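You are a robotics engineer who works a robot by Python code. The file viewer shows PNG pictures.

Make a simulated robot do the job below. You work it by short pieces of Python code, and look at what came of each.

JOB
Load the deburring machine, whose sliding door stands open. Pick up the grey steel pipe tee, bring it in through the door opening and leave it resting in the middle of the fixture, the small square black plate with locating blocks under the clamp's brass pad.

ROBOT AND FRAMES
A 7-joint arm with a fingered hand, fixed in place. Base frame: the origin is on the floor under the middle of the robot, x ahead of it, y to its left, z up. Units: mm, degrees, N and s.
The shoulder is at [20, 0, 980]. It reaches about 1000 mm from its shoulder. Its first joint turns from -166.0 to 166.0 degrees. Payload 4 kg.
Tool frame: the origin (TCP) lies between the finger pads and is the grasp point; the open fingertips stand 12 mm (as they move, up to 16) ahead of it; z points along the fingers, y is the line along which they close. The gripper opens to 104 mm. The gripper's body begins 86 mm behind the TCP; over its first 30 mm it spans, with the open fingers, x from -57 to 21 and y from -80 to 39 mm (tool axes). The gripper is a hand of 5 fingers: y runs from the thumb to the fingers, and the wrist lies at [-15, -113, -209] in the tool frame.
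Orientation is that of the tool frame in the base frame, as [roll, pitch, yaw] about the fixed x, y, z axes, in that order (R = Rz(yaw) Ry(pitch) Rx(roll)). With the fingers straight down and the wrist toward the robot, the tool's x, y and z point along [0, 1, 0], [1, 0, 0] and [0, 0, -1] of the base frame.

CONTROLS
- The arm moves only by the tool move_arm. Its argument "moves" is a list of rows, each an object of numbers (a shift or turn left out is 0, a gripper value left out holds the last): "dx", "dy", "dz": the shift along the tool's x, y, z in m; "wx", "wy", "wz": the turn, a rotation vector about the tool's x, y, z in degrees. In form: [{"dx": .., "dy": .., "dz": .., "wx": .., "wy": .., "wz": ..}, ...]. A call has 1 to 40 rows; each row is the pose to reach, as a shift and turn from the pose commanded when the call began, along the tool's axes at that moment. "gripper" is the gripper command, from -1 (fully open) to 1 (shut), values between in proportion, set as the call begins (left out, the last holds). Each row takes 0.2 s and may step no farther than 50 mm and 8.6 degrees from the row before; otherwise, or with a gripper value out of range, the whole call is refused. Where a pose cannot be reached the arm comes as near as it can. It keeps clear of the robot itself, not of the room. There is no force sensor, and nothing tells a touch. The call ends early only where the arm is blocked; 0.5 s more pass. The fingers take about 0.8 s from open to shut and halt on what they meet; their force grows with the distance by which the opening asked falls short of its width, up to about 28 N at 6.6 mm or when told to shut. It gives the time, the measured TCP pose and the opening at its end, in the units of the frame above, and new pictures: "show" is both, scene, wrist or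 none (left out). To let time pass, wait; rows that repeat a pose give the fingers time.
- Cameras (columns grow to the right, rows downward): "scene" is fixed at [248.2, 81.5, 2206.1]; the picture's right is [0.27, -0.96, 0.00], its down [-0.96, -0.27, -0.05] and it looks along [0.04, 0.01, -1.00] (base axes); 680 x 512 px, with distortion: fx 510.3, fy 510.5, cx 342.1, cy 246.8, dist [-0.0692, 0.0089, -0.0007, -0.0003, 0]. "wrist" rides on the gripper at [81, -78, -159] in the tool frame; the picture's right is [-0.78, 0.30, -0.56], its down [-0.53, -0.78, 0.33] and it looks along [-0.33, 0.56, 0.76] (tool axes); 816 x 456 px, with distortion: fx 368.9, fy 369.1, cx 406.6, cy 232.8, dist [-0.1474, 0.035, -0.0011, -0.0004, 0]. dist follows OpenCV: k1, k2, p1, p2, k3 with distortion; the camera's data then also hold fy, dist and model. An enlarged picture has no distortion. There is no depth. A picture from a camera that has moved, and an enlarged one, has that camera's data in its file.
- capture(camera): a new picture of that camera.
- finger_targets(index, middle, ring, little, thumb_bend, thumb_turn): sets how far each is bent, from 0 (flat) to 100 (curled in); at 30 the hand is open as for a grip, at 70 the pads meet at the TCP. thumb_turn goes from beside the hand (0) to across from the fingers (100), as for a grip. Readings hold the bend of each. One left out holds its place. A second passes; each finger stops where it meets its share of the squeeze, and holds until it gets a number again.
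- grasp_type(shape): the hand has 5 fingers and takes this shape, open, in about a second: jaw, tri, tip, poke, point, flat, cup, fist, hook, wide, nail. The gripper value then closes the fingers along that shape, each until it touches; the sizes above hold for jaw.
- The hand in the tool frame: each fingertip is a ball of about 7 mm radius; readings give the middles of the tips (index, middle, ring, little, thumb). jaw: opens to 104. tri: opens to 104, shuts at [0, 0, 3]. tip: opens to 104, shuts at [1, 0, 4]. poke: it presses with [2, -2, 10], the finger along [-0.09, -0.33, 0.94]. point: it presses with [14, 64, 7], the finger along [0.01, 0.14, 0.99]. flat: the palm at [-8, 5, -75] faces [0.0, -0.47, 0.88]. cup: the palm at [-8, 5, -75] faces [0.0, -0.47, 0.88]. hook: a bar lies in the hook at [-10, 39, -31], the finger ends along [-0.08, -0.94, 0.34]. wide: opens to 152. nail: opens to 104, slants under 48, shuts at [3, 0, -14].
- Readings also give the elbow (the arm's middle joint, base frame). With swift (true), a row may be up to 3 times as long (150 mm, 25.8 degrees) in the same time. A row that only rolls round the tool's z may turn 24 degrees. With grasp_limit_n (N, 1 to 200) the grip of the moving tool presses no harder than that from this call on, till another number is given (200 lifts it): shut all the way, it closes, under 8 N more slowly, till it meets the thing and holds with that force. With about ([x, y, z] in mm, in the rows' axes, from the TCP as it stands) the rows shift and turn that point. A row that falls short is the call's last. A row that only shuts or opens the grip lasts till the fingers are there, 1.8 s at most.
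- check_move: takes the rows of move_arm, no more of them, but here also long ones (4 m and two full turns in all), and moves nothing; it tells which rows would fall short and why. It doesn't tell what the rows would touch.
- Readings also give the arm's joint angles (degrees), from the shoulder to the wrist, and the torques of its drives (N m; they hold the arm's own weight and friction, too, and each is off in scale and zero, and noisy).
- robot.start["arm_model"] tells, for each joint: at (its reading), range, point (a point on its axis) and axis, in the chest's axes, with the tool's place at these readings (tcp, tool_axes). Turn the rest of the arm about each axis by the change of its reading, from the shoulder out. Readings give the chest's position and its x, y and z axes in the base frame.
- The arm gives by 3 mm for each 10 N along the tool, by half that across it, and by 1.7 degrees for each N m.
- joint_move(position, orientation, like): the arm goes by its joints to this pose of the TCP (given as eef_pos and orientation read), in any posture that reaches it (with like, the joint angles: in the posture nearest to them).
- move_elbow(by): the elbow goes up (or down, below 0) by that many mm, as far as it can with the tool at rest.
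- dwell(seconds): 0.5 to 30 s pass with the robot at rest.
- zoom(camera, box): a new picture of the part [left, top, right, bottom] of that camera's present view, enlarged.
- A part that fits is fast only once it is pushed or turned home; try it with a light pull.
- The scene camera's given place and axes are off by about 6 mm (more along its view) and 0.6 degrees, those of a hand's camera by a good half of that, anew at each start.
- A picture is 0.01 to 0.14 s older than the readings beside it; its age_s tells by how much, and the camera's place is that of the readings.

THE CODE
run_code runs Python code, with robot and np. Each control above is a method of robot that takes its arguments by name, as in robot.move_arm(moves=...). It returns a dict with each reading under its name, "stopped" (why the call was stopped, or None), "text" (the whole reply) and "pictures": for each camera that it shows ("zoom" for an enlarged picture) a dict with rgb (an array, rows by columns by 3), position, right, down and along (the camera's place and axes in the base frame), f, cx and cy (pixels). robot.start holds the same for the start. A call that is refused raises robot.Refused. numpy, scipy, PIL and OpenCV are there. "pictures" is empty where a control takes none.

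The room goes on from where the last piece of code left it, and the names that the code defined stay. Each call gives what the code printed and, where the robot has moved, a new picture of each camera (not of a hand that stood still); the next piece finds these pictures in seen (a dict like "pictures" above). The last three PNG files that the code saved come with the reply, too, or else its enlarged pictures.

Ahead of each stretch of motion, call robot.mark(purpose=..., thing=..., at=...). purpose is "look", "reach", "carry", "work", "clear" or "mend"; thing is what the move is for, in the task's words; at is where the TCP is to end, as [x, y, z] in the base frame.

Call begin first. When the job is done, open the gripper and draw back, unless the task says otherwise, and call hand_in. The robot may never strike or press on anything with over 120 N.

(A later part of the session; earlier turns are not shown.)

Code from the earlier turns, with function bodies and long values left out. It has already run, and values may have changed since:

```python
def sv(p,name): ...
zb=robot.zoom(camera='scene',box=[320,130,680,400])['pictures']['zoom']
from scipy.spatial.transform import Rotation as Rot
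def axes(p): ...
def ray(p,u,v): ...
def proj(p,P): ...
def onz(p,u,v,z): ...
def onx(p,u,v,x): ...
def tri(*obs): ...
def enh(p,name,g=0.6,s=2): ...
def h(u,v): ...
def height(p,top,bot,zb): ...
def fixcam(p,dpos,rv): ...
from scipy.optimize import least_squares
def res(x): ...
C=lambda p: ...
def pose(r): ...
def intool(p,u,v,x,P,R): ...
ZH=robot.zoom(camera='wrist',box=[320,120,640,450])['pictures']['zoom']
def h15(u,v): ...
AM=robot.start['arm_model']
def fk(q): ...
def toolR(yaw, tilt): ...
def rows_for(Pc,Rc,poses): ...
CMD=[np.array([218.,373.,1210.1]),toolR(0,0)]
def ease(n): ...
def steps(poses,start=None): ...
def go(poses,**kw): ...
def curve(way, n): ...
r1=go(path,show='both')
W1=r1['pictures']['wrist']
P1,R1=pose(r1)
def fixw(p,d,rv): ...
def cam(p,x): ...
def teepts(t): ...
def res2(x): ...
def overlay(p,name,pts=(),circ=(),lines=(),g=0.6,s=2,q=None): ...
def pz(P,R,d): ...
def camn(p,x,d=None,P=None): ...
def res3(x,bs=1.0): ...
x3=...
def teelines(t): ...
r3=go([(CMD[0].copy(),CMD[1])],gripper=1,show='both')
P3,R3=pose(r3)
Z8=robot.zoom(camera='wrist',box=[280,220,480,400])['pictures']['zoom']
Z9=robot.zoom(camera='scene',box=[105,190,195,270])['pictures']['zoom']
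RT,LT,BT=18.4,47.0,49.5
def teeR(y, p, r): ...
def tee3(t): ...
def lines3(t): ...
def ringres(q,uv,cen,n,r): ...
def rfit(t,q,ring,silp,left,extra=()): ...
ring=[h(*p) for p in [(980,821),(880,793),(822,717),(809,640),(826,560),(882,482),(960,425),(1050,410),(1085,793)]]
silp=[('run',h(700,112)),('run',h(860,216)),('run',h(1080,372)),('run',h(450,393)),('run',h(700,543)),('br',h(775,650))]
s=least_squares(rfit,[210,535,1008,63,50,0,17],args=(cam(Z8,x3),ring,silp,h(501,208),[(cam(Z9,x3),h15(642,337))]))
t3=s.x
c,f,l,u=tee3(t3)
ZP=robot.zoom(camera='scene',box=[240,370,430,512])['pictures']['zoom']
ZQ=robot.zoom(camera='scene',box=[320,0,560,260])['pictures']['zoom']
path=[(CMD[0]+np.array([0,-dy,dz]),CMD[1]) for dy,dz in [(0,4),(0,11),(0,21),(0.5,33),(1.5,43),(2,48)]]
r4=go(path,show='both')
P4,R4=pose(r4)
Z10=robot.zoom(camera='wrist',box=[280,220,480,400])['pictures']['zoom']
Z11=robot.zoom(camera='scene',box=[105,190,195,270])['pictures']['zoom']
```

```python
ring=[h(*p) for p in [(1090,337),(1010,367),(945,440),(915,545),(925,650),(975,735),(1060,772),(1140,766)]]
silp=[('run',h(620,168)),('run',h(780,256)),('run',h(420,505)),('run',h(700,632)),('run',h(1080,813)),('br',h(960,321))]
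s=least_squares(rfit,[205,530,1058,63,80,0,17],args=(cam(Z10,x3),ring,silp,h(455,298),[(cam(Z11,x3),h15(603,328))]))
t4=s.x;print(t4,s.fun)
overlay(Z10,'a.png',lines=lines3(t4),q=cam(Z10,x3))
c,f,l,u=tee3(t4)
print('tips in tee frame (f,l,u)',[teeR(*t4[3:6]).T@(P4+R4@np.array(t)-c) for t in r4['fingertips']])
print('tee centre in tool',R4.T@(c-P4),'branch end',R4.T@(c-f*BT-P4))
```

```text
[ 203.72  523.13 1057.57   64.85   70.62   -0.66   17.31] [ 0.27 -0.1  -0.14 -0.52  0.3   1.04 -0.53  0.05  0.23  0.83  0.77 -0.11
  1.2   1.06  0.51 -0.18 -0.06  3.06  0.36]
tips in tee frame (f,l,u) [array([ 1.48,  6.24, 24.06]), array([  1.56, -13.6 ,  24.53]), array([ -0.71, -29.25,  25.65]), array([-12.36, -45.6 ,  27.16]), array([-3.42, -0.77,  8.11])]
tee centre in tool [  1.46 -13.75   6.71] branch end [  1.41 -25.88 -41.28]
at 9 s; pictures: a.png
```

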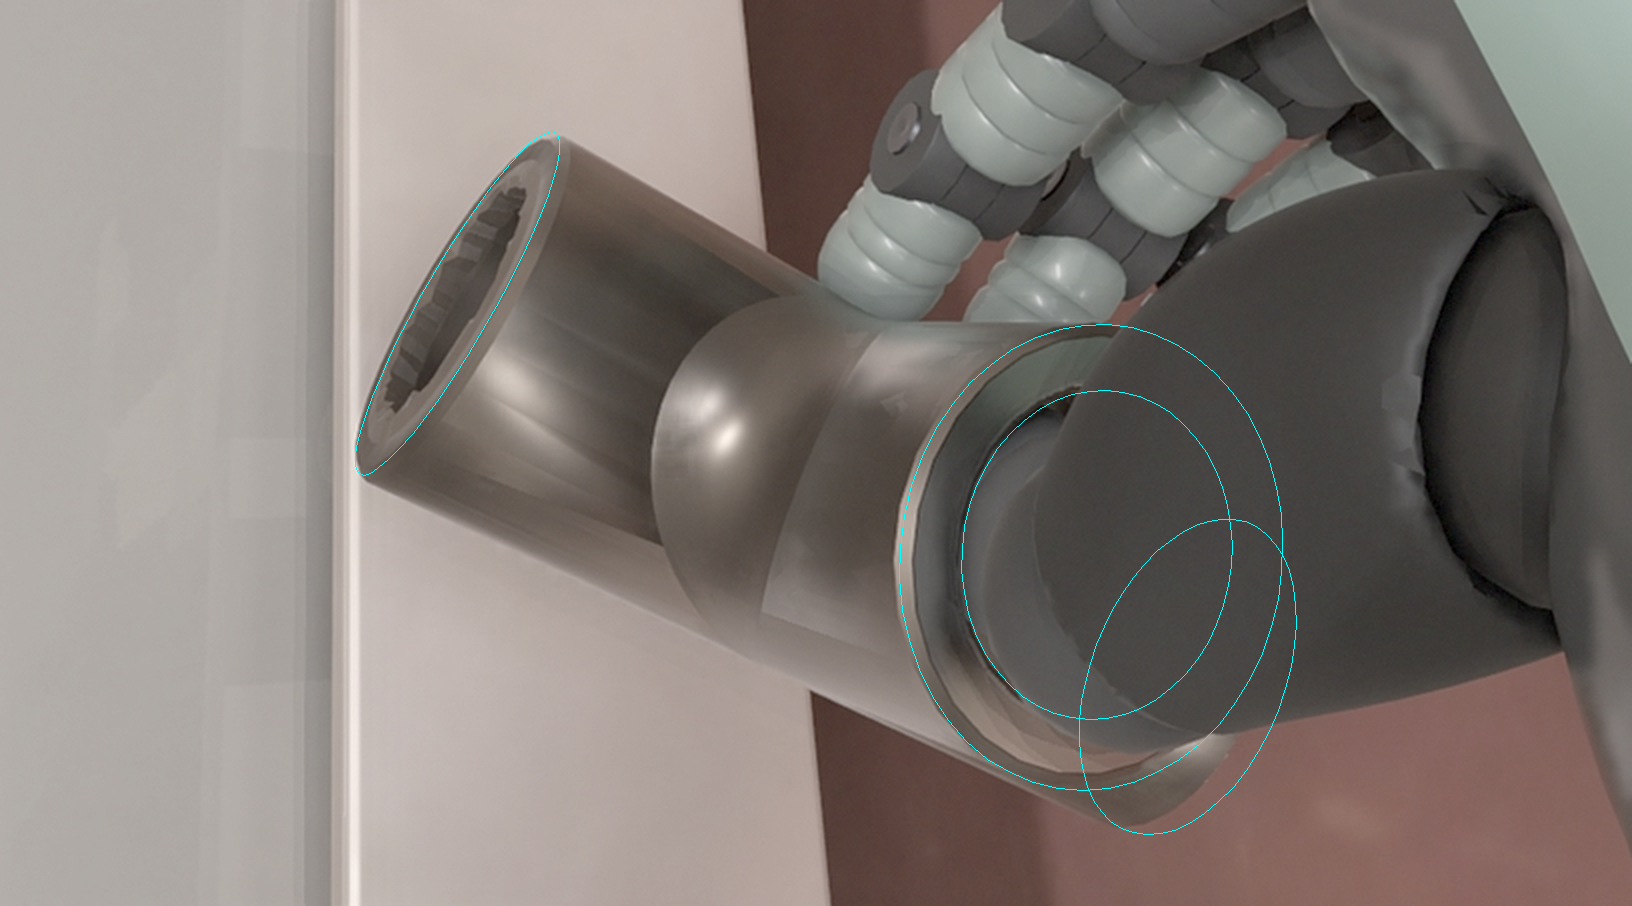

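```python
def jac(q):
    P,R,J=fk(q);Jm=np.zeros((6,7))
    for i in range(7):
        dq=np.array(q,float);dq[i]+=0.01;P_,R_,_=fk(dq)
        Jm[:3,i]=(P_-P)/0.01;Jm[3:,i]=np.degrees(Rot.from_matrix(R_@R.T).as_rotvec())/0.01*5
    return P,R,Jm
def sim(q,poses,sub=3):
    q=np.array(q,float);out=[]
    for Pt,Rt in poses:
        for k in range(8):
            P,R,Jm=jac(q);e=np.r_[Pt-P,np.degrees(Rot.from_matrix(Rt@R.T).as_rotvec())*5]
            dq=np.linalg.pinv(Jm)@e;q=q+dq*min(1,4/max(1e-6,np.abs(dq).max()))
        out.append(q.copy())
    return out
p0=curve([[218,373,1210.1,0,0],[206,470,1165,34,3],[205,535,1095,63,5]],11)
q=sim(AM['at'],p0)[-1];print(q,fk(q)[2][3],r1['joint angles'])
print('mast',[onz(cam(ZP,x3),*h(628,420),z) for z in (650,750,800)])
def show(way,n):
    p=curve(way,n);print(steps(p))
    for (P,R),q in zip(p,sim(r4['joint angles'],p)):
        J=fk(q)[2];print(P.round(0),q.round(0),'elbow',J[3].round(0),'wrist',J[5].round(0))
    print(robot.check_move(moves=rows_for(CMD[0],CMD[1],p))['text']);return p
p=show([[*CMD[0],63,5],[225,430,1150,58,8],[250,220,1210,45,12],[262,20,1215,28,18],[310,-170,1190,10,28],[420,-280,1150,0,40]],30)
```

```text
[ 60.63 -14.78 121.9   90.51  15.46  39.81  -4.17] [ -27.61   84.51 1347.99] [59.7, -15.0, 120.9, 90.9, 15.9, 39.6, -4.3]
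mast [array([-214.33,   -8.58,  650.  ]), array([-184.18,   -2.42,  750.  ]), array([-169.1 ,    0.65,  800.  ])]
(np.float64(38.4), np.float64(3.9))
[ 212.  524. 1080.] [ 60. -14. 121.  94.  15.  37.  -5.] elbow [ -25.   78. 1350.] wrist [ 164.  400. 1277.]
[ 214.  510. 1094.] [ 56. -10. 118.  95.  10.  37.  -2.] elbow [ -18.   57. 1354.] wrist [ 164.  384. 1290.]
[ 216.  493. 1109.] [ 51.  -6. 115.  96.   3.  38.   4.] elbow [  -5.   30. 1359.] wrist [ 164.  366. 1304.]
[ 219.  473. 1124.] [ 45.   1. 114.  97. -10.  40.  13.] elbow [  25.   -5. 1361.] wrist [ 164.  346. 1318.]
[ 222.  451. 1139.] [ 47.   8. 120.  98. -22.  44.  22.] elbow [  58.  -41. 1356.] wrist [ 163.  324. 1331.]
[ 225.  427. 1151.] [ 50.  14. 127. 100. -30.  47.  27.] elbow [  79.  -72. 1349.] wrist [ 163.  299. 1343.]
[ 229.  400. 1163.] [ 54.  19. 133. 101. -35.  51.  30.] elbow [  93. -101. 1340.] wrist [ 162.  272. 1353.]
[ 233.  370. 1175.] [ 58.  24. 138. 103. -39.  55.  33.] elbow [ 101. -131. 1328.] wrist [ 161.  243. 1363.]
[ 237.  338. 1186.] [ 62.  29. 143. 104. -42.  58.  34.] elbow [ 106. -160. 1314.] wrist [ 160.  211. 1373.]
[ 241.  303. 1197.] [ 65.  33. 147. 105. -43.  62.  35.] elbow [ 107. -189. 1299.] wrist [ 158.  178. 1382.]
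[ 246.  268. 1204.] [ 69.  38. 150. 107. -45.  66.  35.] elbow [ 104. -216. 1281.] wrist [ 156.  145. 1388.]
[ 249.  231. 1209.] [ 72.  42. 154. 108. -46.  69.  36.] elbow [  98. -243. 1262.] wrist [ 153.  111. 1391.]
[ 252.  195. 1211.] [ 76.  47. 156. 110. -47.  72.  36.] elbow [  89. -268. 1241.] wrist [ 148.   77. 1390.]
[ 254.  157. 1213.] [ 79.  51. 159. 111. -48.  75.  35.] elbow [  77. -291. 1219.] wrist [ 141.   43. 1389.]
[ 256.  119. 1214.] [ 82.  56. 161. 112. -49.  78.  35.] elbow [  62. -311. 1195.] wrist [ 134.    9. 1387.]
[ 258.   80. 1214.] [ 86.  60. 163. 113. -51.  81.  34.] elbow [  45. -328. 1171.] wrist [ 127.  -24. 1385.]
[ 260.   43. 1215.] [ 89.  64. 164. 113. -52.  83.  32.] elbow [  28. -341. 1148.] wrist [ 120.  -56. 1381.]
[ 264.    6. 1215.] [ 91.  68. 164. 114. -54.  85.  30.] elbow [  13. -351. 1125.] wrist [ 115.  -86. 1377.]
[ 269.  -32. 1212.] [ 94.  71. 164. 114. -56.  87.  28.] elbow [  -2. -360. 1101.] wrist [ 111. -116. 1370.]
[ 277.  -68. 1208.] [ 96.  75. 163. 114. -59.  87.  26.] elbow [ -16. -366. 1078.] wrist [ 109. -144. 1360.]
[ 286. -103. 1203.] [ 97.  79. 162. 114. -63.  87.  24.] elbow [ -27. -370. 1056.] wrist [ 110. -170. 1349.]
[ 296. -135. 1197.] [ 98.  82. 160. 114. -66.  86.  22.] elbow [ -35. -372. 1035.] wrist [ 112. -194. 1337.]
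[ 307. -163. 1192.] [ 99.  84. 158. 114. -70.  85.  20.] elbow [ -40. -373. 1017.] wrist [ 116. -214. 1325.]
[ 319. -187. 1186.] [ 99.  87. 157. 113. -74.  84.  18.] elbow [ -42. -374. 1001.] wrist [ 122. -231. 1313.]
[ 335. -209. 1180.] [ 99.  89. 155. 113. -78.  81.  17.] elbow [ -41. -375.  986.] wrist [ 132. -247. 1300.]
[ 353. -228. 1173.] [ 99.  91. 152. 113. -81.  79.  16.] elbow [ -37. -376.  973.] wrist [ 145. -260. 1286.]
[ 371. -244. 1167.] [ 98.  93. 150. 113. -85.  76.  15.] elbow [ -32. -376.  961.] wrist [ 159. -271. 1272.]
[ 389. -259. 1161.] [ 97.  95. 148. 112. -89.  74.  14.] elbow [ -25. -376.  950.] wrist [ 173. -281. 1260.]
[ 405. -270. 1155.] [ 96.  96. 146. 112. -92.  71.  14.] elbow [ -19. -376.  940.] wrist [ 186. -289. 1248.]
[ 420. -280. 1150.] [ 95.  97. 145. 111. -95.  69.  13.] elbow [ -13. -375.  932.] wrist [ 199. -295. 1237.]
every row is in reach
fingertips at the last pose, as now bent (base frame): [[430.0, -271.0, 1153.0], [430.0, -291.0, 1155.0], [429.0, -307.0, 1158.0], [421.0, -323.0, 1165.0], [416.0, -279.0, 1145.0]]
at 9 s; pictures: scene, wrist
```

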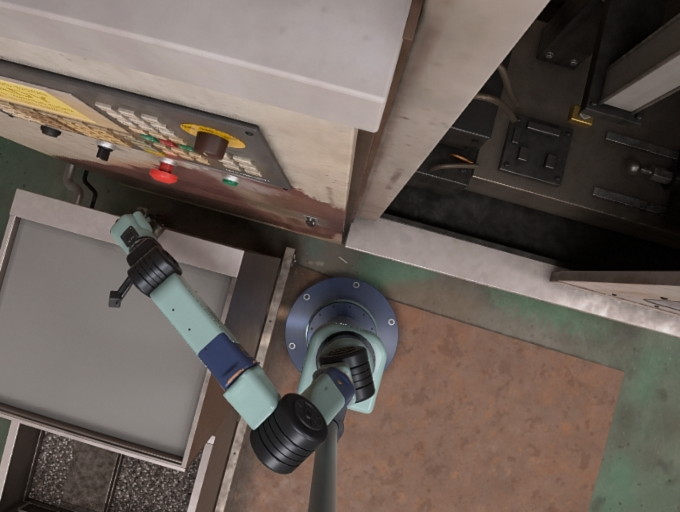

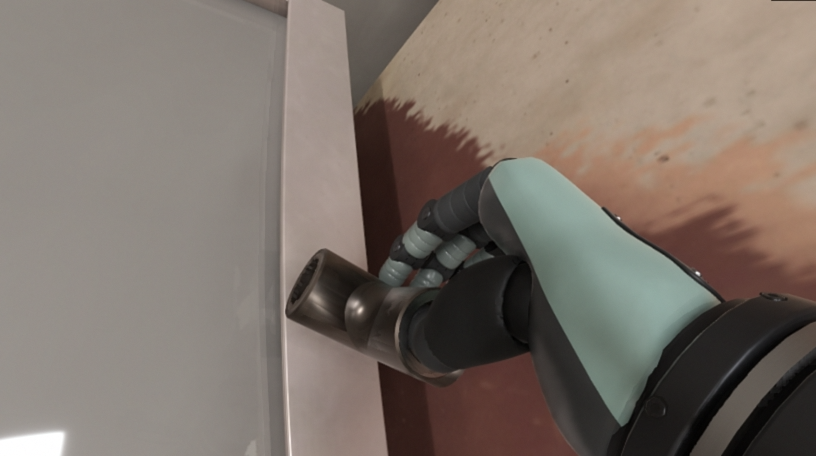

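```python
def show(way,n,k=2,q0=None,chk=True):
    p=curve(way,n);print(steps(p))
    for i,((P,R),q) in enumerate(zip(p,sim(q0 or r4['joint angles'],p))):
        J=fk(q)[2]
        if i%k==k-1: print(P.round(0),q.round(0),'elbow',J[3].round(0),'wrist',J[5].round(0))
    if chk: print(robot.check_move(moves=rows_for(CMD[0],CMD[1],p))['text'][:300])
    return p
np.set_printoptions(linewidth=200)
p=show([[*CMD[0],63,5],[215,450,1140,40,6],[230,260,1200,10,8],[245,30,1210,-12,12],[300,-170,1190,-18,24],[420,-280,1150,-5,40],[560,-294,1100,0,55],[675,-294,1030,0,62]],36,chk=False)
p=show([[*CMD[0],63,5],[215,450,1140,50,8],[235,260,1200,25,12],[255,30,1210,0,18],[310,-170,1190,-12,28],[420,-280,1150,-5,40],[560,-294,1100,0,55],[675,-294,1030,0,62]],36,chk=False)
```

```text
(np.float64(44.2), np.float64(5.7))
[ 211.  512. 1093.] [ 51. -13. 113.  94.   7.  39.   8.] elbow [ -35.   67. 1351.] wrist [ 149.  395. 1291.]
[ 213.  479. 1122.] [31. -8. 97. 95. -9. 45. 27.] elbow [ -27.   29. 1357.] wrist [ 132.  371. 1319.]
[ 216.  434. 1148.] [  6. -14.  68.  96.  -8.  50.  32.] elbow [ -71.   10. 1349.] wrist [ 117.  341. 1344.]
[ 221.  374. 1173.] [  1. -23.  53.  98.  -3.  57.  31.] elbow [-130.    3. 1330.] wrist [ 104.  300. 1368.]
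[ 227.  302. 1194.] [ -1. -31.  42. 101.  -1.  63.  31.] elbow [-175.   -3. 1307.] wrist [  96.  251. 1386.]
[ 232.  226. 1203.] [ -2. -37.  32. 105.  -2.  66.  29.] elbow [-210.   -6. 1283.] wrist [  92.  197. 1393.]
[ 236.  146. 1207.] [ -1. -43.  23. 109.  -4.  69.  27.] elbow [-237.   -3. 1261.] wrist [  89.  139. 1395.]
[ 242.   62. 1210.] [  0. -46.  12. 112.  -8.  68.  22.] elbow [-253.    1. 1245.] wrist [  90.   75. 1393.]
[ 253.  -22. 1208.] [ -0. -47.   0. 115. -13.  63.  15.] elbow [-258.   -1. 1240.] wrist [  93.    3. 1384.]
[ 274. -106. 1200.] [ -2. -46. -12. 117. -17.  53.   9.] elbow [-254.   -7. 1244.] wrist [ 103.  -69. 1361.]
[ 304. -178. 1188.] [ -6. -43. -25. 119. -19.  39.   2.] elbow [-239.  -26. 1258.] wrist [ 118. -134. 1331.]
[ 357. -243. 1171.] [-25. -42. -48. 117. -19.  25. -12.] elbow [-213. -106. 1262.] wrist [ 151. -216. 1288.]
[ 420. -280. 1150.] [-47. -48. -66. 114. -22.  15. -22.] elbow [-175. -206. 1233.] wrist [ 198. -276. 1237.]
[ 486. -290. 1128.] [-62. -55. -77. 111. -26.   4. -28.] elbow [-125. -275. 1199.] wrist [ 254. -298. 1185.]
[ 549. -294. 1105.] [-75. -63. -85. 107. -30.  -5. -32.] elbow [ -66. -326. 1156.] wrist [ 313. -309. 1135.]
[ 601. -294. 1079.] [-85. -68. -90. 103. -34. -11. -35.] elbow [ -14. -351. 1122.] wrist [ 363. -309. 1094.]
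[ 643. -294. 1053.] [-92. -74. -92.  98. -38. -14. -37.] elbow [  30. -366. 1083.] wrist [ 405. -309. 1057.]
[ 675. -294. 1030.] [-97. -80. -92.  93. -42. -15. -39.] elbow [  63. -372. 1048.] wrist [ 437. -309. 1028.]
(np.float64(43.4), np.float64(4.8))
[ 211.  509. 1096.] [ 52. -11. 115.  95.   6.  38.   5.] elbow [ -24.   55. 1354.] wrist [ 154.  385. 1292.]
[ 214.  471. 1127.] [ 33.   4. 107.  97. -25.  44.  32.] elbow [  40.  -13. 1360.] wrist [ 142.  351. 1320.]
[ 217.  423. 1153.] [ 43.  16. 127. 100. -45.  55.  49.] elbow [  94.  -70. 1347.] wrist [ 128.  309. 1343.]
[ 224.  363. 1177.] [ 51.  24. 140. 103. -54.  67.  58.] elbow [ 116. -119. 1329.] wrist [ 116.  260. 1364.]
[ 232.  293. 1196.] [ 58.  31. 150. 106. -58.  79.  64.] elbow [ 123. -166. 1306.] wrist [ 106.  206. 1379.]
[ 239.  219. 1203.] [ 65.  38. 158. 110. -61.  88.  68.] elbow [ 120. -214. 1278.] wrist [  96.  151. 1381.]
[ 244.  140. 1207.] [ 72.  46. 165. 114. -64.  97.  69.] elbow [ 105. -260. 1245.] wrist [  87.   95. 1381.]
[ 252.   58. 1210.] [ 78.  54. 168. 116. -67. 104.  66.] elbow [  84. -302. 1203.] wrist [  82.   36. 1376.]
[ 264.  -24. 1208.] [ 83.  64. 169. 118. -73. 108.  60.] elbow [  60. -338. 1150.] wrist [  85.  -26. 1366.]
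[ 285. -107. 1200.] [ 87.  73. 167. 120. -83. 108.  51.] elbow [  38. -364. 1089.] wrist [  97.  -89. 1345.]
[ 314. -179. 1188.] [ 89.  83. 164. 120. -93. 103.  40.] elbow [  29. -377. 1024.] wrist [ 116. -152. 1318.]
[ 364. -245. 1170.] [  87.   95.  159.  117. -102.   93.   26.] elbow [  39. -378.  950.] wrist [ 153. -228. 1280.]
[ 424. -281. 1149.] [  83.  104.  155.  113. -109.   82.   16.] elbow [  64. -367.  892.] wrist [ 201. -277. 1234.]
[ 489. -290. 1127.] [  78.  111.  151.  111. -115.   70.    9.] elbow [  94. -346.  843.] wrist [ 257. -298. 1183.]
[ 551. -294. 1104.] [  73.  117.  149.  107. -120.   58.    2.] elbow [ 121. -323.  807.] wrist [ 315. -309. 1134.]
[ 602. -294. 1078.] [  68.  121.  147.  102. -124.   49.   -1.] elbow [ 141. -303.  785.] wrist [ 364. -309. 1093.]
[ 643. -294. 1053.] [  65.  123.  145.   98. -126.   41.   -5.] elbow [ 156. -286.  771.] wrist [ 405. -309. 1057.]
[ 675. -294. 1030.] [  62.  125.  144.   93. -126.   36.   -9.] elbow [ 166. -276.  764.] wrist [ 437. -309. 1028.]
at 9 s; pictures: none, as the robot has not moved
```

```python
import time
AX=np.array(AM['axis']);AX/=np.linalg.norm(AX,axis=1)[:,None];PT=np.array(AM['point']);AT=np.array(AM['at'])
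KK=[np.array([[0,-a[2],a[1]],[a[2],0,-a[0]],[-a[1],a[0],0]]) for a in AX];K2=[k@k for k in KK]
TA=np.array(AM['tool_axes']).T;TC=np.array(AM['tcp']);I3=np.eye(3);CH=np.array([0,0,980.6])
def fkj(q):
    R=I3;t=CH;pts=np.zeros((7,3));ax=np.zeros((7,3));th=np.radians(q-AT)
    for i in range(7):
        pts[i]=R@PT[i]+t;ax[i]=R@AX[i]
        R=R@(I3+np.sin(th[i])*KK[i]+(1-np.cos(th[i]))*K2[i]);t=pts[i]-R@PT[i]
    P=R@TC+t
    return P,R@TA,pts,np.r_[np.cross(ax,P-pts).T/300,ax.T]
def sim2(q,poses,it=3):
    q=np.array(q,float);Q=[];E=[]
    for Pt,Rt in poses:
        for k in range(it):
            P,R,pts,J=fkj(q);M=Rt@R.T
            e=np.r_[(Pt-P)/300,0.5*np.array([M[2,1]-M[1,2],M[0,2]-M[2,0],M[1,0]-M[0,1]])]
            q=q+np.degrees(J.T@np.linalg.solve(J@J.T+1e-5*np.eye(6),e))*(0.5 if k==0 else 1)
        Q.append(q.copy());E.append(pts.copy())
    return np.array(Q),np.array(E)
LIM=np.array(AM['range'])
def mkway(v):
    return [[*CMD[0],63,5],[v[0],450,v[1],v[2],v[3]],[v[4],260,v[5],v[6],v[7]],[v[8],40,v[9],v[10],v[11]],[v[12],-170,v[13],v[14],v[15]],[440,-285,1160,v[16],v[17]],[560,-294,1100,0,55],[675,-294,1030,0,62]]
lo=np.array([170,1100,30,0, 190,1120,-10,0, 200,1120,-45,0, 260,1120,-40,10,-15,30]);hi=np.array([240,1200,75,25, 250,1300,70,25, 255,1300,50,30, 330,1280,30,40,10,50])
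def cost(v,verbose=False):
    w=np.array(mkway(v));p=curve(w,44);Q,E=sim2(r4['joint angles'],p)
    el=E[:,3];c=0
    dm=np.hypot(el[:,0]+195,el[:,1]+5).min();c+=max(0,150-dm)*3
    c+=np.maximum(0,np.maximum(Q-(LIM[:,1]-8),LIM[:,0]+8-Q)).max(0).sum()*10
    c+=max(0,1200-el[-1,2])*0.6+max(0,el[:,0].max()-230)*3
    c+=np.abs(np.diff(Q,axis=0)).sum()*0.1+np.abs(np.diff(w[:,3:],axis=0)).sum()*0.6+np.abs(np.diff(w[:,2])).sum()*0.1
    if verbose:
        print('mast',dm)
        for i in range(1,44,3): print(p[i][0].round(0),Q[i].round(0),el[i].round(0),E[i,5].round(0))
    return c
rng=np.random.default_rng(0);t0=time.time();pop=[]
while time.time()-t0<20:
    v=lo+(hi-lo)*rng.random(18);pop.append((cost(v),v))
pop.sort(key=lambda a:a[0]);print(len(pop),[round(a[0]) for a in pop[:8]])
best=[]
for c,v in pop[:3]:
    t0=time.time()
    while time.time()-t0<8:
        u=np.clip(v+(hi-lo)*rng.normal(size=18)*0.1*(rng.random(18)<0.4),lo,hi);cu=cost(u)
        if cu<c:c,v=cu,u
    best.append((c,v));print(c,np.array(mkway(v)).round(0));cost(v,True)
```

```text
485 [545, 549, 574, 584, 588, 632, 632, 632]
280.16701356138293 [[ 210.  536. 1067.   63.    5.]
 [ 217.  450. 1115.   55.   20.]
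 [ 193.  260. 1136.   65.    7.]
 [ 200.   40. 1183.   27.   25.]
 [ 308. -170. 1188.    2.   39.]
 [ 440. -285. 1160.    8.   43.]
 [ 560. -294. 1100.    0.   55.]
 [ 675. -294. 1030.    0.   62.]]
mast 181.5277637624107
[ 214.  510. 1086.] [ 46.  -9. 111. 101.   2.  28.   8.] [ -20.   42. 1356.] [ 148.  370. 1266.]
[ 217.  458. 1113.] [-56.  -7.  13. 110. -29.  24.  36.] [  -8.  -41. 1357.] [ 126.  304. 1271.]
[ 211.  389. 1124.] [-64. -17.   1. 115. -12.  29.  16.] [ -29. -102. 1343.] [ 132.  239. 1291.]
[ 196.  306. 1131.] [-72. -27. -11. 117.  -4.  44.  -2.] [ -34. -166. 1318.] [ 144.  169. 1319.]
[ 193.  217. 1145.] [-70. -40. -15. 120.  -5.  54.  -6.] [ -65. -231. 1270.] [ 139.   83. 1334.]
[ 196.  124. 1169.] [-55. -56. -10. 123. -11.  58.   3.] [-161. -258. 1192.] [  83.   -4. 1336.]
[ 201.   30. 1183.] [-42. -68. -11. 126. -19.  59.   6.] [-243. -236. 1120.] [  32.  -67. 1321.]
[ 237.  -66. 1186.] [-36. -72. -21. 127. -29.  52.   5.] [-275. -210. 1096.] [  34. -122. 1300.]
[ 296. -155. 1188.] [-36. -68. -35. 124. -39.  40.   4.] [-266. -207. 1121.] [  78. -178. 1281.]
[ 361. -234. 1181.] [-49. -69. -50. 115. -44.  35.  -6.] [-210. -269. 1119.] [ 141. -265. 1265.]
[ 436. -284. 1161.] [-64. -72. -61. 105. -48.  33. -14.] [-139. -324. 1100.] [ 215. -329. 1239.]
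[ 511. -292. 1128.] [-70. -66. -75. 107. -55.  10.  -8.] [ -99. -328. 1131.] [ 278. -319. 1176.]
[ 579. -294. 1089.] [-81. -58. -94. 105. -53. -14.  -6.] [ -31. -319. 1181.] [ 342. -309. 1110.]
[ 634. -294. 1057.] [ -92.  -62. -102.   99.  -52.  -22.  -11.] [  29. -335. 1159.] [ 396. -309. 1063.]
[ 675. -294. 1030.] [ -99.  -67. -105.   93.  -54.  -25.  -13.] [  73. -346. 1129.] [ 437. -309. 1028.]
271.5911581812357 [[ 210.  536. 1067.   63.    5.]
 [ 172.  450. 1105.   55.   17.]
 [ 211.  260. 1131.   51.   11.]
 [ 200.   40. 1290.   33.   11.]
 [ 272. -170. 1149.  -11.   31.]
 [ 440. -285. 1160.  -10.   48.]
 [ 560. -294. 1100.    0.   55.]
 [ 675. -294. 1030.    0.   62.]]
mast 174.59500603473768
[ 192.  509. 1082.] [ 40.  -8. 108. 101.  -2.  29.  13.] [ -20.   35. 1357.] [ 130.  372. 1266.]
[ 172.  453. 1104.] [-59.  -9.  17. 111. -31.  29.  42.] [ -11.  -51. 1356.] [  87.  307. 1271.]
[ 184.  378. 1115.] [-62. -20.   7. 117. -20.  34.  29.] [ -39. -113. 1339.] [  98.  238. 1288.]
[ 208.  289. 1126.] [-66. -30.  -6. 120. -14.  42.  15.] [ -57. -175. 1309.] [ 124.  159. 1307.]
[ 209.  202. 1164.] [-65. -42. -10. 119. -14.  55.  10.] [ -87. -231. 1263.] [ 118.   78. 1347.]
[ 203.  117. 1248.] [-62. -47. -11. 106. -15.  72.   7.] [-112. -246. 1238.] [  99.    4. 1430.]
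[ 200.   30. 1289.] [-57. -51. -13.  98. -19.  83.   6.] [-140. -247. 1221.] [  79.  -64. 1472.]
[ 219.  -61. 1228.] [-44. -62. -16. 112. -31.  74.  12.] [-219. -235. 1159.] [  52. -107. 1392.]
[ 258. -147. 1155.] [-32. -68. -26. 128. -48.  54.  22.] [-279. -189. 1120.] [  58. -129. 1285.]
[ 319. -222. 1152.] [-37. -67. -43. 126. -62.  36.  21.] [-259. -209. 1132.] [ 103. -196. 1248.]
[ 414. -279. 1159.] [-47. -56. -62. 119. -77.  13.  30.] [-193. -232. 1193.] [ 185. -254. 1223.]
[ 497. -291. 1140.] [-60. -34. -89. 112. -72. -20.  34.] [ -85. -184. 1296.] [ 263. -286. 1180.]
[ 571. -294. 1094.] [ -82.  -43. -106.  105.  -65.  -26.   19.] [ -15. -256. 1259.] [ 334. -309. 1118.]
[ 630. -294. 1059.] [ -95.  -50. -114.   99.  -56.  -31.    6.] [  47. -288. 1226.] [ 392. -309. 1068.]
[ 675. -294. 1030.] [-103.  -56. -118.   93.  -55.  -34.    0.] [  94. -308. 1191.] [ 437. -309. 1028.]
257.6758684169415 [[ 210.  536. 1067.   63.    5.]
 [ 228.  450. 1168.   49.   20.]
 [ 242.  260. 1133.   43.   18.]
 [ 234.   40. 1214.   16.    5.]
 [ 272. -170. 1150.   -1.   23.]
 [ 440. -285. 1160.   -5.   45.]
 [ 560. -294. 1100.    0.   55.]
 [ 675. -294. 1030.    0.   62.]]
mast 175.3376481110343
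[ 215.  519. 1103.] [ 50. -11. 113.  96.   5.  33.   6.] [ -25.   53. 1354.] [ 151.  384. 1288.]
[ 224.  479. 1156.] [-56.  -6.  16. 102. -32.  32.  39.] [  43.   44. 1357.] [ 114.  399. 1243.]
[ 231.  420. 1165.] [-55. -13.  12. 107. -27.  34.  36.] [ -28.  -69. 1351.] [ 122.  279. 1322.]
[ 239.  334. 1144.] [-57. -24.   3. 118. -22.  33.  28.] [ -64. -131. 1327.] [ 125.  198. 1303.]
[ 241.  238. 1135.] [-58. -37.  -5. 124. -20.  40.  20.] [-100. -195. 1284.] [ 122.  113. 1300.]
[ 238.  143. 1178.] [-54. -44.  -7. 117. -20.  61.  19.] [-135. -212. 1255.] [ 114.   54. 1362.]
[ 234.   44. 1214.] [-48. -47. -12. 109. -22.  76.  17.] [-165. -205. 1242.] [ 112.   -8. 1412.]
[ 244.  -62. 1186.] [-43. -57. -21. 115. -31.  72.  14.] [-215. -216. 1187.] [  95.  -94. 1370.]
[ 268. -160. 1151.] [-40. -67. -32. 122. -43.  59.  10.] [-250. -223. 1128.] [  84. -172. 1302.]
[ 330. -234. 1154.] [-45. -69. -46. 119. -54.  43.   8.] [-230. -250. 1120.] [ 120. -236. 1267.]
[ 425. -282. 1160.] [-55. -63. -61. 114. -66.  22.  13.] [-173. -280. 1150.] [ 197. -278. 1233.]
[ 504. -292. 1135.] [-65. -54. -80. 110. -74.  -1.  21.] [-110. -282. 1200.] [ 269. -298. 1179.]
[ 575. -294. 1092.] [ -81.  -49. -100.  105.  -62.  -21.   10.] [ -24. -285. 1229.] [ 338. -309. 1114.]
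[ 632. -294. 1058.] [ -94.  -54. -110.   99.  -56.  -28.    1.] [  40. -307. 1204.] [ 394. -309. 1065.]
[ 675. -294. 1030.] [-101.  -60. -114.   93.  -55.  -31.   -4.] [  85. -322. 1171.] [ 437. -309. 1028.]
at 9 s; pictures: none, as the robot has not moved
```

```python
def mkway(v):
    return [[*CMD[0],63,5],[v[0],v[18],v[1],v[2],v[3]],[v[4],v[19],v[5],v[6],v[7]],[v[8],40,v[9],v[10],v[11]],[v[12],-170,v[13],v[14],v[15]],[440,-285,v[20],v[16],v[17]],[560,-294,1100,0,55],[675,-294,1030,0,62]]
lo=np.array([170,1090,10,-5, 190,1100,-45,-5, 200,1110,-70,-5, 260,1110,-60,5,-30,25,420,220,1130]);hi=np.array([245,1220,85,25, 255,1300,90,25, 260,1300,80,30, 330,1280,50,45,20,55,510,380,1200])
def cost(v,verbose=False):
    w=np.array(mkway(v));p=curve(w,44);Q,E=sim2(r4['joint angles'],p)
    el=E[:,3];c=0
    dm=np.hypot(el[:,0]+195,el[:,1]+5).min();c+=max(0,135-dm)*2
    c+=np.maximum(0,np.maximum(Q-(LIM[:,1]-5),LIM[:,0]+5-Q)).max(0).sum()*10
    c+=max(0,1080-el[-1,2])*0.8+max(0,el[:,0].max()-230)*3
    dq=np.abs(np.diff(np.r_[[r4['joint angles']],Q],axis=0))
    c+=dq.sum()*0.15+max(0,dq.max()-8)*15+np.abs(np.diff(w[:,3:],axis=0)).sum()*0.5+np.abs(np.diff(w[:,2])).sum()*0.1
    if verbose:
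        print('mast',dm,'dq',dq.max())
        for i in range(1,44,3): print(p[i][0].round(0),Q[i].round(0),el[i].round(0),E[i,5].round(0))
    return c
rng=np.random.default_rng(1);t0=time.time();pop=[]
while time.time()-t0<25:
    v=lo+(hi-lo)*rng.random(21);pop.append((cost(v),v))
pop.sort(key=lambda a:a[0]);print(len(pop),[round(a[0]) for a in pop[:8]])
best=[]
for c,v in pop[:4]:
    t0=time.time()
    while time.time()-t0<14:
        u=np.clip(v+(hi-lo)*rng.normal(size=21)*0.1*(rng.random(21)<0.3),lo,hi);cu=cost(u)
        if cu<c:c,v=cu,u
    best.append((c,v));print(c,np.array(mkway(v)).round(0).tolist());cost(v,True)
```

```text
614 [438, 446, 498, 498, 504, 511, 516, 520]
286.9107077491375 [[210.0, 536.0, 1067.0, 63.0, 5.0], [244.0, 422.0, 1097.0, 10.0, 10.0], [220.0, 261.0, 1125.0, -25.0, 22.0], [200.0, 40.0, 1193.0, -17.0, 30.0], [323.0, -170.0, 1198.0, -10.0, 28.0], [440.0, -285.0, 1130.0, -3.0, 46.0], [560.0, -294.0, 1100.0, 0.0, 55.0], [675.0, -294.0, 1030.0, 0.0, 62.0]]
mast 119.53837191698703 dq 8.506368899576529
[ 219.  530. 1070.] [ 58. -17. 118.  93.  14.  37.   3.] [ -40.   96. 1343.] [ 158.  412. 1269.]
[ 231.  509. 1076.] [ 48. -20. 106.  95.   7.  39.  19.] [ -68.   97. 1337.] [ 144.  406. 1273.]
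[ 240.  475. 1085.] [ 37. -26.  92.  97.   3.  44.  34.] [-113.  101. 1322.] [ 124.  395. 1278.]
[ 244.  426. 1096.] [ 31. -35.  80.  99.   3.  52.  46.] [-165.  112. 1293.] [ 102.  382. 1283.]
[ 234.  351. 1109.] [ 28. -47.  70. 102.   1.  64.  58.] [-225.  132. 1239.] [  70.  369. 1281.]
[ 219.  251. 1127.] [ 22. -55.  57. 111.  -5.  69.  60.] [-270.  117. 1196.] [  45.  313. 1278.]
[ 206.  138. 1168.] [  7. -60.  36. 121. -13.  64.  49.] [-306.   42. 1171.] [  17.  195. 1301.]
[ 201.   24. 1193.] [ -5. -64.  13. 126. -22.  60.  34.] [-321.  -28. 1145.] [   3.   67. 1319.]
[ 253.  -83. 1197.] [-14. -59. -11. 125. -30.  50.  20.] [-295.  -75. 1179.] [  55.  -52. 1325.]
[ 328. -176. 1198.] [-27. -49. -34. 117. -34.  41.   8.] [-236. -131. 1229.] [ 129. -157. 1328.]
[ 395. -260. 1157.] [-44. -53. -59. 116. -40.  21.  -4.] [-199. -211. 1208.] [ 176. -254. 1249.]
[ 475. -289. 1120.] [-61. -58. -76. 113. -46.   3. -10.] [-137. -281. 1182.] [ 242. -296. 1173.]
[ 563. -294. 1099.] [-78. -60. -89. 106. -48.  -9. -13.] [ -51. -322. 1170.] [ 326. -309. 1125.]
[ 628. -294. 1065.] [-90. -64. -98.  99. -49. -18. -16.] [  19. -342. 1146.] [ 390. -309. 1074.]
[ 675. -294. 1030.] [ -98.  -71. -101.   93.  -52.  -22.  -19.] [  68. -355. 1107.] [ 437. -309. 1028.]
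203.99466048268206 [[210.0, 536.0, 1067.0, 63.0, 5.0], [221.0, 420.0, 1117.0, 81.0, 6.0], [231.0, 293.0, 1154.0, 86.0, 17.0], [260.0, 40.0, 1150.0, 70.0, 14.0], [330.0, -170.0, 1142.0, 30.0, 17.0], [440.0, -285.0, 1188.0, 2.0, 41.0], [560.0, -294.0, 1100.0, 0.0, 55.0], [675.0, -294.0, 1030.0, 0.0, 62.0]]
mast 194.9485960898327 dq 7.495529155891489
[ 213.  508. 1081.] [ 64. -10. 125.  96.  18.  37. -15.] [  -8.   58. 1355.] [ 180.  379. 1279.]
[ 218.  453. 1105.] [ 65.   2. 126. 100.  16.  41. -26.] [  25.  -10. 1360.] [ 206.  319. 1301.]
[ 223.  384. 1131.] [ 68.  17. 131. 105.   6.  44. -27.] [  62. -105. 1343.] [ 221.  239. 1320.]
[ 230.  304. 1154.] [ 76.  35. 137. 112.   1.  45. -29.] [  73. -210. 1292.] [ 231.  134. 1321.]
[ 238.  212. 1153.] [ 86.  46. 141. 115.  -3.  54. -30.] [  41. -274. 1243.] [ 234.   44. 1322.]
[ 249.  113. 1151.] [ 96.  56. 142. 116.  -7.  64. -31.] [ -15. -312. 1194.] [ 226.  -49. 1325.]
[ 266.   12. 1149.] [106.  63. 139. 113. -12.  73. -32.] [ -72. -325. 1155.] [ 216. -143. 1323.]
[ 296.  -92. 1144.] [116.  65. 134. 109. -20.  72. -31.] [-132. -309. 1142.] [ 195. -224. 1316.]
[ 335. -179. 1142.] [122.  62. 128. 106. -27.  64. -26.] [-158. -286. 1157.] [ 191. -272. 1308.]
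[ 385. -250. 1169.] [124.  61. 123. 104. -32.  47. -20.] [-165. -276. 1166.] [ 191. -303. 1297.]
[ 443. -286. 1188.] [121.  59. 116. 104. -37.  26. -15.] [-148. -279. 1177.] [ 220. -309. 1268.]
[ 512. -292. 1141.] [112.  59. 103. 107. -42.   4. -16.] [-102. -303. 1174.] [ 278. -309. 1186.]
[ 577. -294. 1089.] [100.  62.  90. 105. -44. -11. -19.] [ -37. -332. 1157.] [ 340. -309. 1110.]
[ 632. -294. 1055.] [ 90.  68.  84.  99. -47. -18. -22.] [  21. -352. 1124.] [ 394. -309. 1061.]
[ 675. -294. 1030.] [ 83.  73.  81.  93. -50. -20. -24.] [  66. -361. 1090.] [ 437. -309. 1028.]
279.2736113588316 [[210.0, 536.0, 1067.0, 63.0, 5.0], [214.0, 476.0, 1101.0, 19.0, 9.0], [247.0, 318.0, 1100.0, -10.0, 25.0], [223.0, 40.0, 1133.0, -20.0, 26.0], [280.0, -170.0, 1158.0, -17.0, 38.0], [440.0, -285.0, 1132.0, -9.0, 42.0], [560.0, -294.0, 1100.0, 0.0, 55.0], [675.0, -294.0, 1030.0, 0.0, 62.0]]
mast 118.21545159211574 dq 8.741931522328054
[ 210.  535. 1075.] [ 57. -18. 117.  93.  13.  37.   4.] [ -44.   97. 1343.] [ 149.  417. 1273.]
[ 211.  522. 1088.] [ 46. -22. 106.  92.   6.  42.  22.] [ -77.  100. 1334.] [ 124.  419. 1285.]
[ 213.  497. 1099.] [ 37. -28.  93.  93.   3.  48.  36.] [-121.  106. 1317.] [  97.  416. 1292.]
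[ 219.  453. 1101.] [ 31. -37.  83.  96.   2.  53.  49.] [-175.  117. 1285.] [  72.  406. 1284.]
[ 243.  357. 1100.] [ 26. -50.  70. 107.  -2.  54.  60.] [-242.  127. 1225.] [  56.  362. 1249.]
[ 243.  250. 1104.] [ 18. -54.  57. 119.  -6.  54.  58.] [-275.   93. 1201.] [  52.  282. 1243.]
[ 229.  133. 1119.] [  8. -59.  38. 128. -12.  56.  50.] [-303.   42. 1176.] [  41.  181. 1258.]
[ 224.   16. 1136.] [  0. -63.  14. 134. -21.  54.  37.] [-320.    1. 1150.] [  34.   69. 1270.]
[ 251. -103. 1152.] [ -5. -63. -11. 135. -34.  39.  24.] [-318.  -29. 1153.] [  46.  -50. 1262.]
[ 298. -196. 1156.] [-15. -56. -34. 131. -42.  24.  14.] [-286.  -81. 1191.] [  84. -150. 1248.]
[ 388. -267. 1142.] [-36. -47. -59. 121. -46.  11.   7.] [-205. -164. 1239.] [ 168. -235. 1228.]
[ 480. -290. 1123.] [-59. -48. -78. 113. -50.   1.   3.] [-123. -242. 1236.] [ 252. -281. 1189.]
[ 565. -294. 1098.] [-78. -58. -91. 106. -55. -12.  -3.] [ -47. -313. 1185.] [ 328. -309. 1123.]
[ 629. -294. 1064.] [ -91.  -61. -102.   99.  -53.  -22.   -9.] [  24. -331. 1168.] [ 391. -309. 1071.]
[ 675. -294. 1030.] [ -99.  -66. -106.   93.  -54.  -26.  -12.] [  74. -344. 1134.] [ 437. -309. 1028.]
204.63685114294077 [[210.0, 536.0, 1067.0, 63.0, 5.0], [193.0, 450.0, 1158.0, 83.0, 13.0], [239.0, 310.0, 1146.0, 84.0, 20.0], [247.0, 40.0, 1110.0, 70.0, 28.0], [294.0, -170.0, 1150.0, 31.0, 39.0], [440.0, -285.0, 1153.0, 6.0, 52.0], [560.0, -294.0, 1100.0, 0.0, 55.0], [675.0, -294.0, 1030.0, 0.0, 62.0]]
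mast 192.88617938564875 dq 7.453045288840126
[ 201.  518. 1101.] [ 62.  -9. 125.  94.  16.  37. -13.] [  -8.   51. 1356.] [ 168.  382. 1294.]
[ 194.  477. 1149.] [ 60.   4. 126.  96.  12.  40. -21.] [  33.  -23. 1360.] [ 183.  325. 1333.]
[ 200.  418. 1157.] [ 64.  18. 133. 105.   2.  38. -20.] [  73. -107. 1341.] [ 195.  253. 1329.]
[ 234.  335. 1149.] [ 70.  33. 134. 113.  -3.  38. -25.] [  91. -195. 1299.] [ 229.  159. 1308.]
[ 241.  244. 1137.] [ 80.  48. 138. 120.  -6.  43. -28.] [  68. -279. 1235.] [ 232.   60. 1287.]
[ 243.  146. 1120.] [ 93.  63. 140. 126.  -9.  51. -31.] [   3. -338. 1154.] [ 218.  -44. 1262.]
[ 247.   44. 1110.] [105.  76. 138. 125. -12.  61. -34.] [ -73. -356. 1074.] [ 195. -147. 1243.]
[ 260.  -59. 1126.] [116.  82. 137. 120. -16.  65. -34.] [-147. -337. 1033.] [ 154. -238. 1243.]
[ 287. -153. 1148.] [125.  82. 134. 116. -23.  58. -31.] [-198. -307. 1031.] [ 116. -290. 1244.]
[ 343. -231. 1152.] [126.  81. 126. 114. -31.  42. -29.] [-203. -302. 1041.] [ 132. -319. 1220.]
[ 429. -283. 1153.] [121.  74. 116. 111. -38.  20. -25.] [-166. -314. 1086.] [ 198. -326. 1195.]
[ 508. -292. 1130.] [112.  64. 103. 109. -41.   2. -21.] [-107. -318. 1145.] [ 272. -313. 1162.]
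[ 578. -294. 1091.] [100.  63.  91. 105. -41. -10. -22.] [ -36. -333. 1156.] [ 341. -309. 1114.]
[ 633. -294. 1058.] [ 90.  68.  85.  99. -44. -16. -25.] [  22. -352. 1123.] [ 396. -309. 1068.]
[ 675. -294. 1030.] [ 83.  75.  83.  93. -49. -19. -27.] [  65. -364. 1080.] [ 437. -309. 1028.]
at 9 s; pictures: none, as the robot has not moved
```

```python
# sill front edge (a line along y) from scene and first wrist view
def lineY(*obs):
    A=[];b=[]
    for p,uv in obs:
        o,d=ray(cam(p,x3),*uv);n=np.array([d[2],-d[0]]);n/=np.linalg.norm(n);A.append(n);b.append(n@o[[0,2]])
    return np.linalg.lstsq(np.array(A),np.array(b),rcond=None)[0]
print('sill',lineY((zb,h(92,440)),(zb,h(500,552)),(ZH,h15(622,505)),(ZH,h15(725,570))))
way=[[*CMD[0],63,5],[218,425,1122,80,7],[228,293,1150,85,15],[248,40,1150,70,18],[325,-170,1155,30,30],[460,-288,1165,0,56]]
p=curve(way,28);print(steps(p));Q,E=sim2(r4['joint angles'],p)
for i in range(1,28,2): print(p[i][0].round(0),Q[i].round(0),E[i,3].round(0),E[i,5].round(0))
p2=curve([way[-1],[600,-294,1090,0,62],[680,-294,1060,0,62],[680,-294,1025,0,62]],12);Q2,E2=sim2(Q[-1],p2)
for i in range(1,12,2): print(p2[i][0].round(0),Q2[i].round(0),E2[i,3].round(0),E2[i,5].round(0))
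print(robot.check_move(moves=rows_for(CMD[0],CMD[1],p+p2))['text'][:300])
def wcam(P,R):
    q=dict(W1);M=R@R1.T
    q['position']=P+M@(W1['position']-P1)
    for k in('right','down','along'):q[k]=M@W1[k]
    return q
fx=np.array([[590,-221,1000],[590,-373,1000],[733,-373,1000],[733,-221,1000],[680,-297,1200]])
print(proj(wcam(*p[-1]),fx))
```

```text
sill [319.02 918.66]
(np.float64(43.6), np.float64(8.6))
[ 213.  500. 1089.] [ 64.  -8. 125.  96.  17.  38. -16.] [  -3.   46. 1357.] [ 182.  371. 1287.]
[ 216.  452. 1113.] [ 63.   3. 125. 100.  13.  41. -23.] [  30.  -19. 1360.] [ 202.  316. 1308.]
[ 221.  391. 1132.] [ 66.  17. 131. 105.   3.  43. -23.] [  66. -102. 1344.] [ 215.  246. 1322.]
[ 226.  320. 1148.] [ 72.  32. 136. 111.  -3.  45. -25.] [  81. -192. 1303.] [ 225.  158. 1324.]
[ 232.  241. 1150.] [ 81.  44. 140. 115.  -6.  51. -26.] [  63. -261. 1253.] [ 229.   74. 1320.]
[ 237.  157. 1150.] [ 90.  55. 143. 118.  -9.  59. -27.] [  18. -311. 1200.] [ 221.  -12. 1318.]
[ 244.   72. 1150.] [100.  64. 143. 117. -11.  67. -28.] [ -37. -336. 1149.] [ 207.  -96. 1315.]
[ 258.  -12. 1150.] [107.  70. 141. 114. -15.  72. -29.] [ -88. -341. 1110.] [ 191. -177. 1309.]
[ 286.  -93. 1152.] [115.  73. 137. 112. -21.  69. -28.] [-137. -328. 1090.] [ 169. -242. 1298.]
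[ 319. -160. 1155.] [121.  74. 133. 110. -28.  61. -26.] [-166. -314. 1086.] [ 157. -280. 1283.]
[ 354. -208. 1157.] [123.  74. 128. 110. -33.  49. -23.] [-176. -308. 1086.] [ 160. -300. 1263.]
[ 393. -245. 1160.] [123.  73. 123. 111. -38.  35. -20.] [-176. -306. 1092.] [ 175. -307. 1237.]
[ 430. -271. 1163.] [122.  70. 117. 112. -43.  19. -17.] [-168. -304. 1110.] [ 198. -307. 1211.]
[ 460. -288. 1165.] [120.  65. 110. 113. -45.   4. -14.] [-154. -297. 1142.] [ 223. -303. 1188.]
[ 489. -290. 1147.] [116.  64. 105. 112. -46.  -2. -15.] [-129. -309. 1144.] [ 251. -305. 1162.]
[ 532. -292. 1123.] [108.  65.  97. 110. -47. -10. -17.] [ -86. -326. 1144.] [ 294. -307. 1128.]
[ 583. -294. 1098.] [ 99.  66.  90. 105. -48. -16. -19.] [ -32. -342. 1137.] [ 345. -309. 1096.]
[ 644. -294. 1078.] [ 88.  67.  85.  97. -47. -18. -21.] [  32. -350. 1127.] [ 406. -309. 1076.]
[ 680. -294. 1059.] [ 82.  70.  82.  92. -48. -18. -22.] [  68. -354. 1111.] [ 442. -309. 1057.]
[ 680. -294. 1025.] [ 82.  74.  80.  93. -51. -21. -23.] [  71. -361. 1089.] [ 442. -309. 1023.]
every row is in reach
fingertips at the last pose, as now bent (base frame): [[687.0, -285.0, 1031.0], [687.0, -305.0, 1033.0], [685.0, -321.0, 1035.0], [674.0, -337.0, 1039.0], [678.0, -293.0, 1018.0]]
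[[184.78 370.96]
 [335.9  437.74]
 [322.83 365.71]
 [216.07 310.56]
 [368.5  211.51]]
at 9 s; pictures: scene, wrist
```

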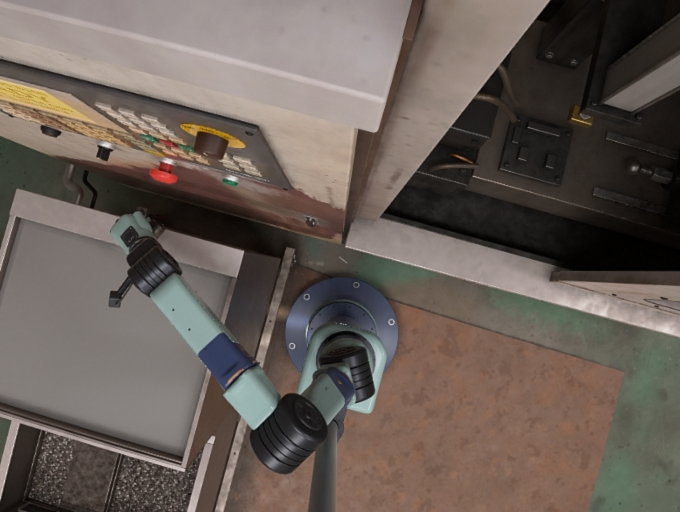

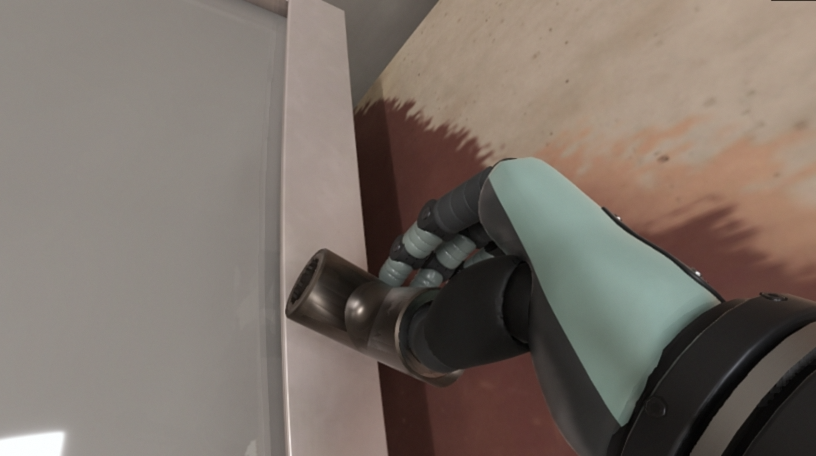

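```python
p=curve(way,32);print(steps(p))
robot.mark(purpose='carry',thing='grey steel pipe tee',at=[460,-288,1165])
r5=go(p,show='both');P5,R5=pose(r5)
W5=r5['pictures']['wrist'];enh(W5,'a.png',0.55,2)
```

```text
(np.float64(38.1), np.float64(7.6))
time_s: 15.9
eef_pos: [458.0, -287.5, 1165.7]
orientation: [124.3, 0.2, 90.0]
opening: 4.5
shape: jaw
bend: [70.0, 71.0, 71.0, 70.0, 70.0, 100.0]
fingertips: [[5.8, 8.5, 2.6], [-10.8, 6.8, 0.5], [-26.5, 5.2, -1.7], [-42.6, 7.3, -12.0], [-1.1, -6.8, 1.2]]
joint angles: [120.6, 64.6, 110.4, 112.9, -43.9, 4.4, -14.8]
joint torques: [-0.31, -13.98, 10.71, -7.09, 0.21, -2.61, 0.06]
elbow: [-155.4, -294.0, 1142.6]
joints allow a turn about the tool's z of: [60.0, -180.0]
chest position: [-0.0, 0.7, 980.6]
chest axes: [[1.0, 0.0, -0.0001], [0.0, 1.0, 0.0001], [0.0001, -0.0001, 1.0]]
stopped None err [-2.   0.5  0.7] [-0.2  0.3 -0. ]
at 16 s; pictures: scene, wrist, a.png
```

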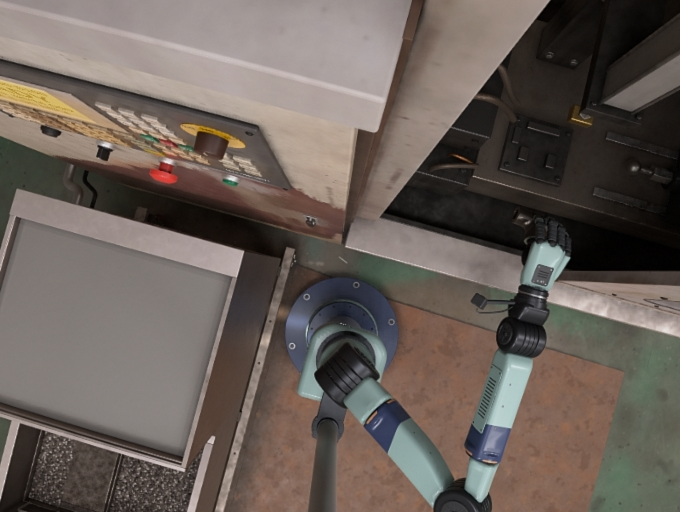

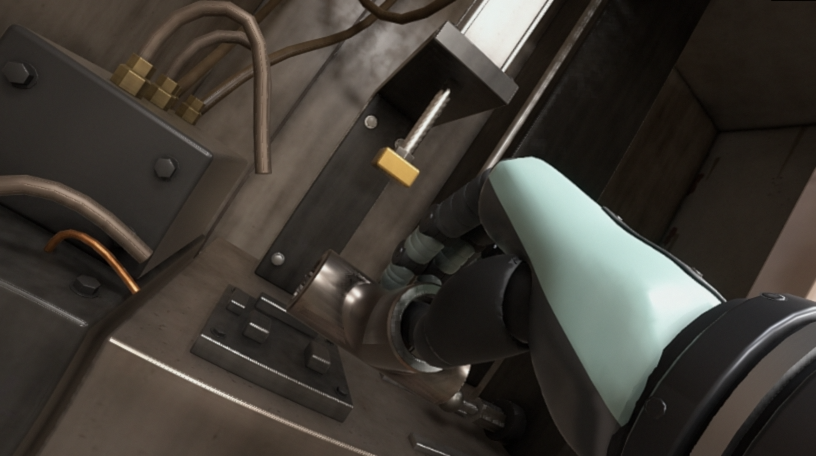

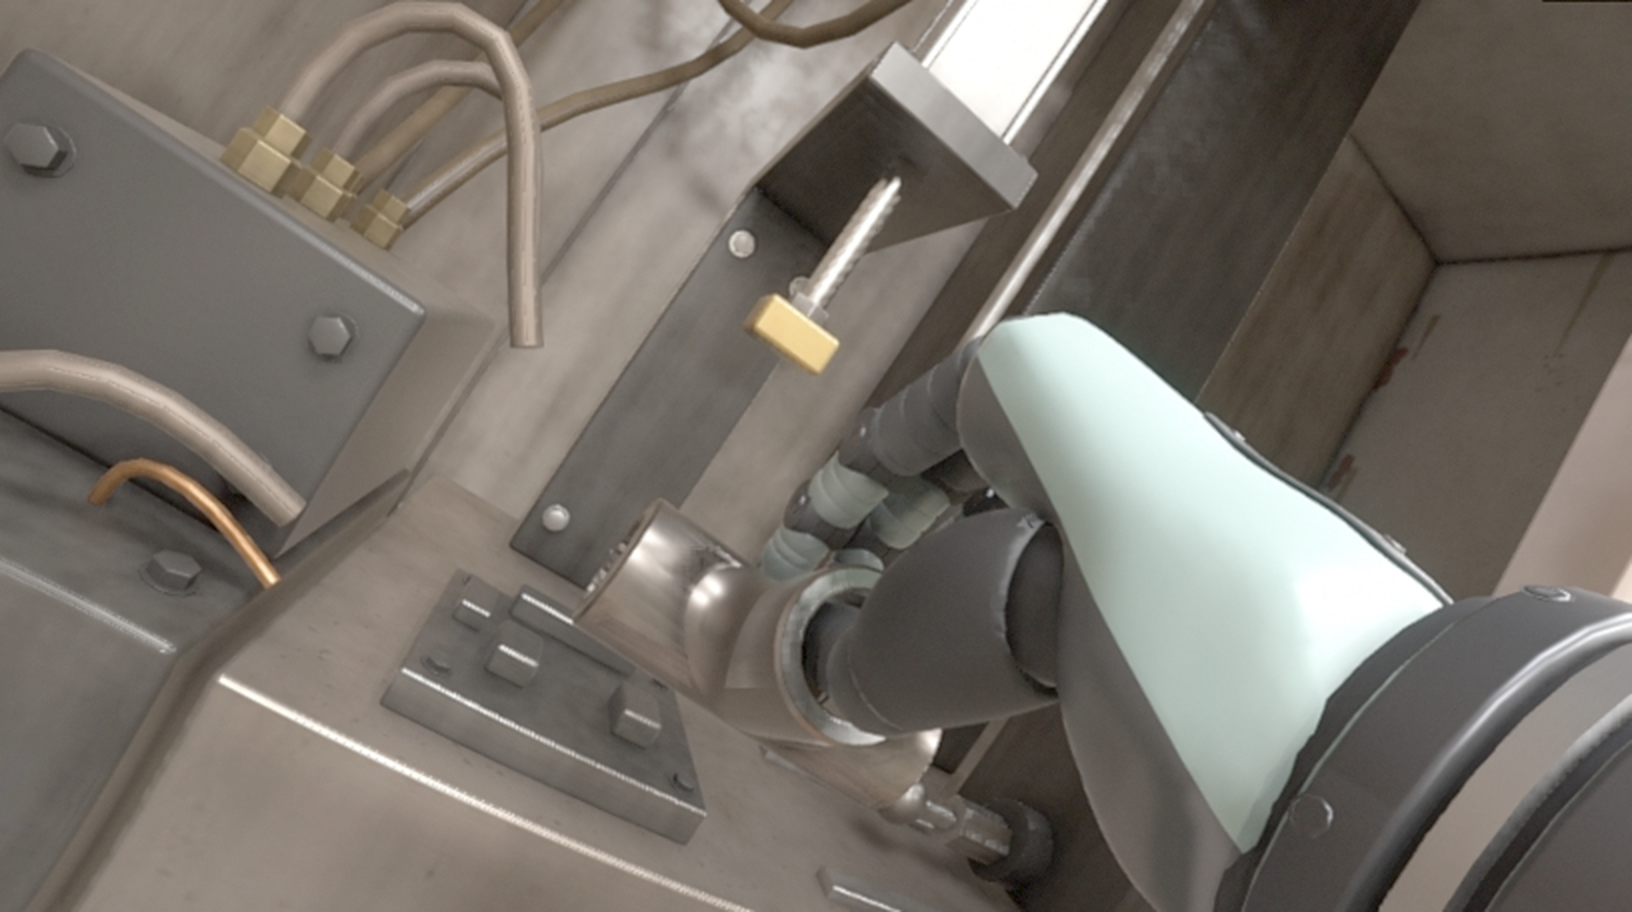

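```python
Z12=robot.zoom(camera='wrist',box=[275,235,485,420])['pictures']['zoom']
Z13=robot.zoom(camera='wrist',box=[180,270,370,430])['pictures']['zoom']
Z14=robot.zoom(camera='scene',box=[495,190,595,275])['pictures']['zoom']
enh(Z12,'a.png',0.55,2);enh(Z13,'b.png',0.55,2);enh(Z14,'c.png',0.5,2)
```

```text
at 16 s; pictures: a.png, b.png, c.png
```

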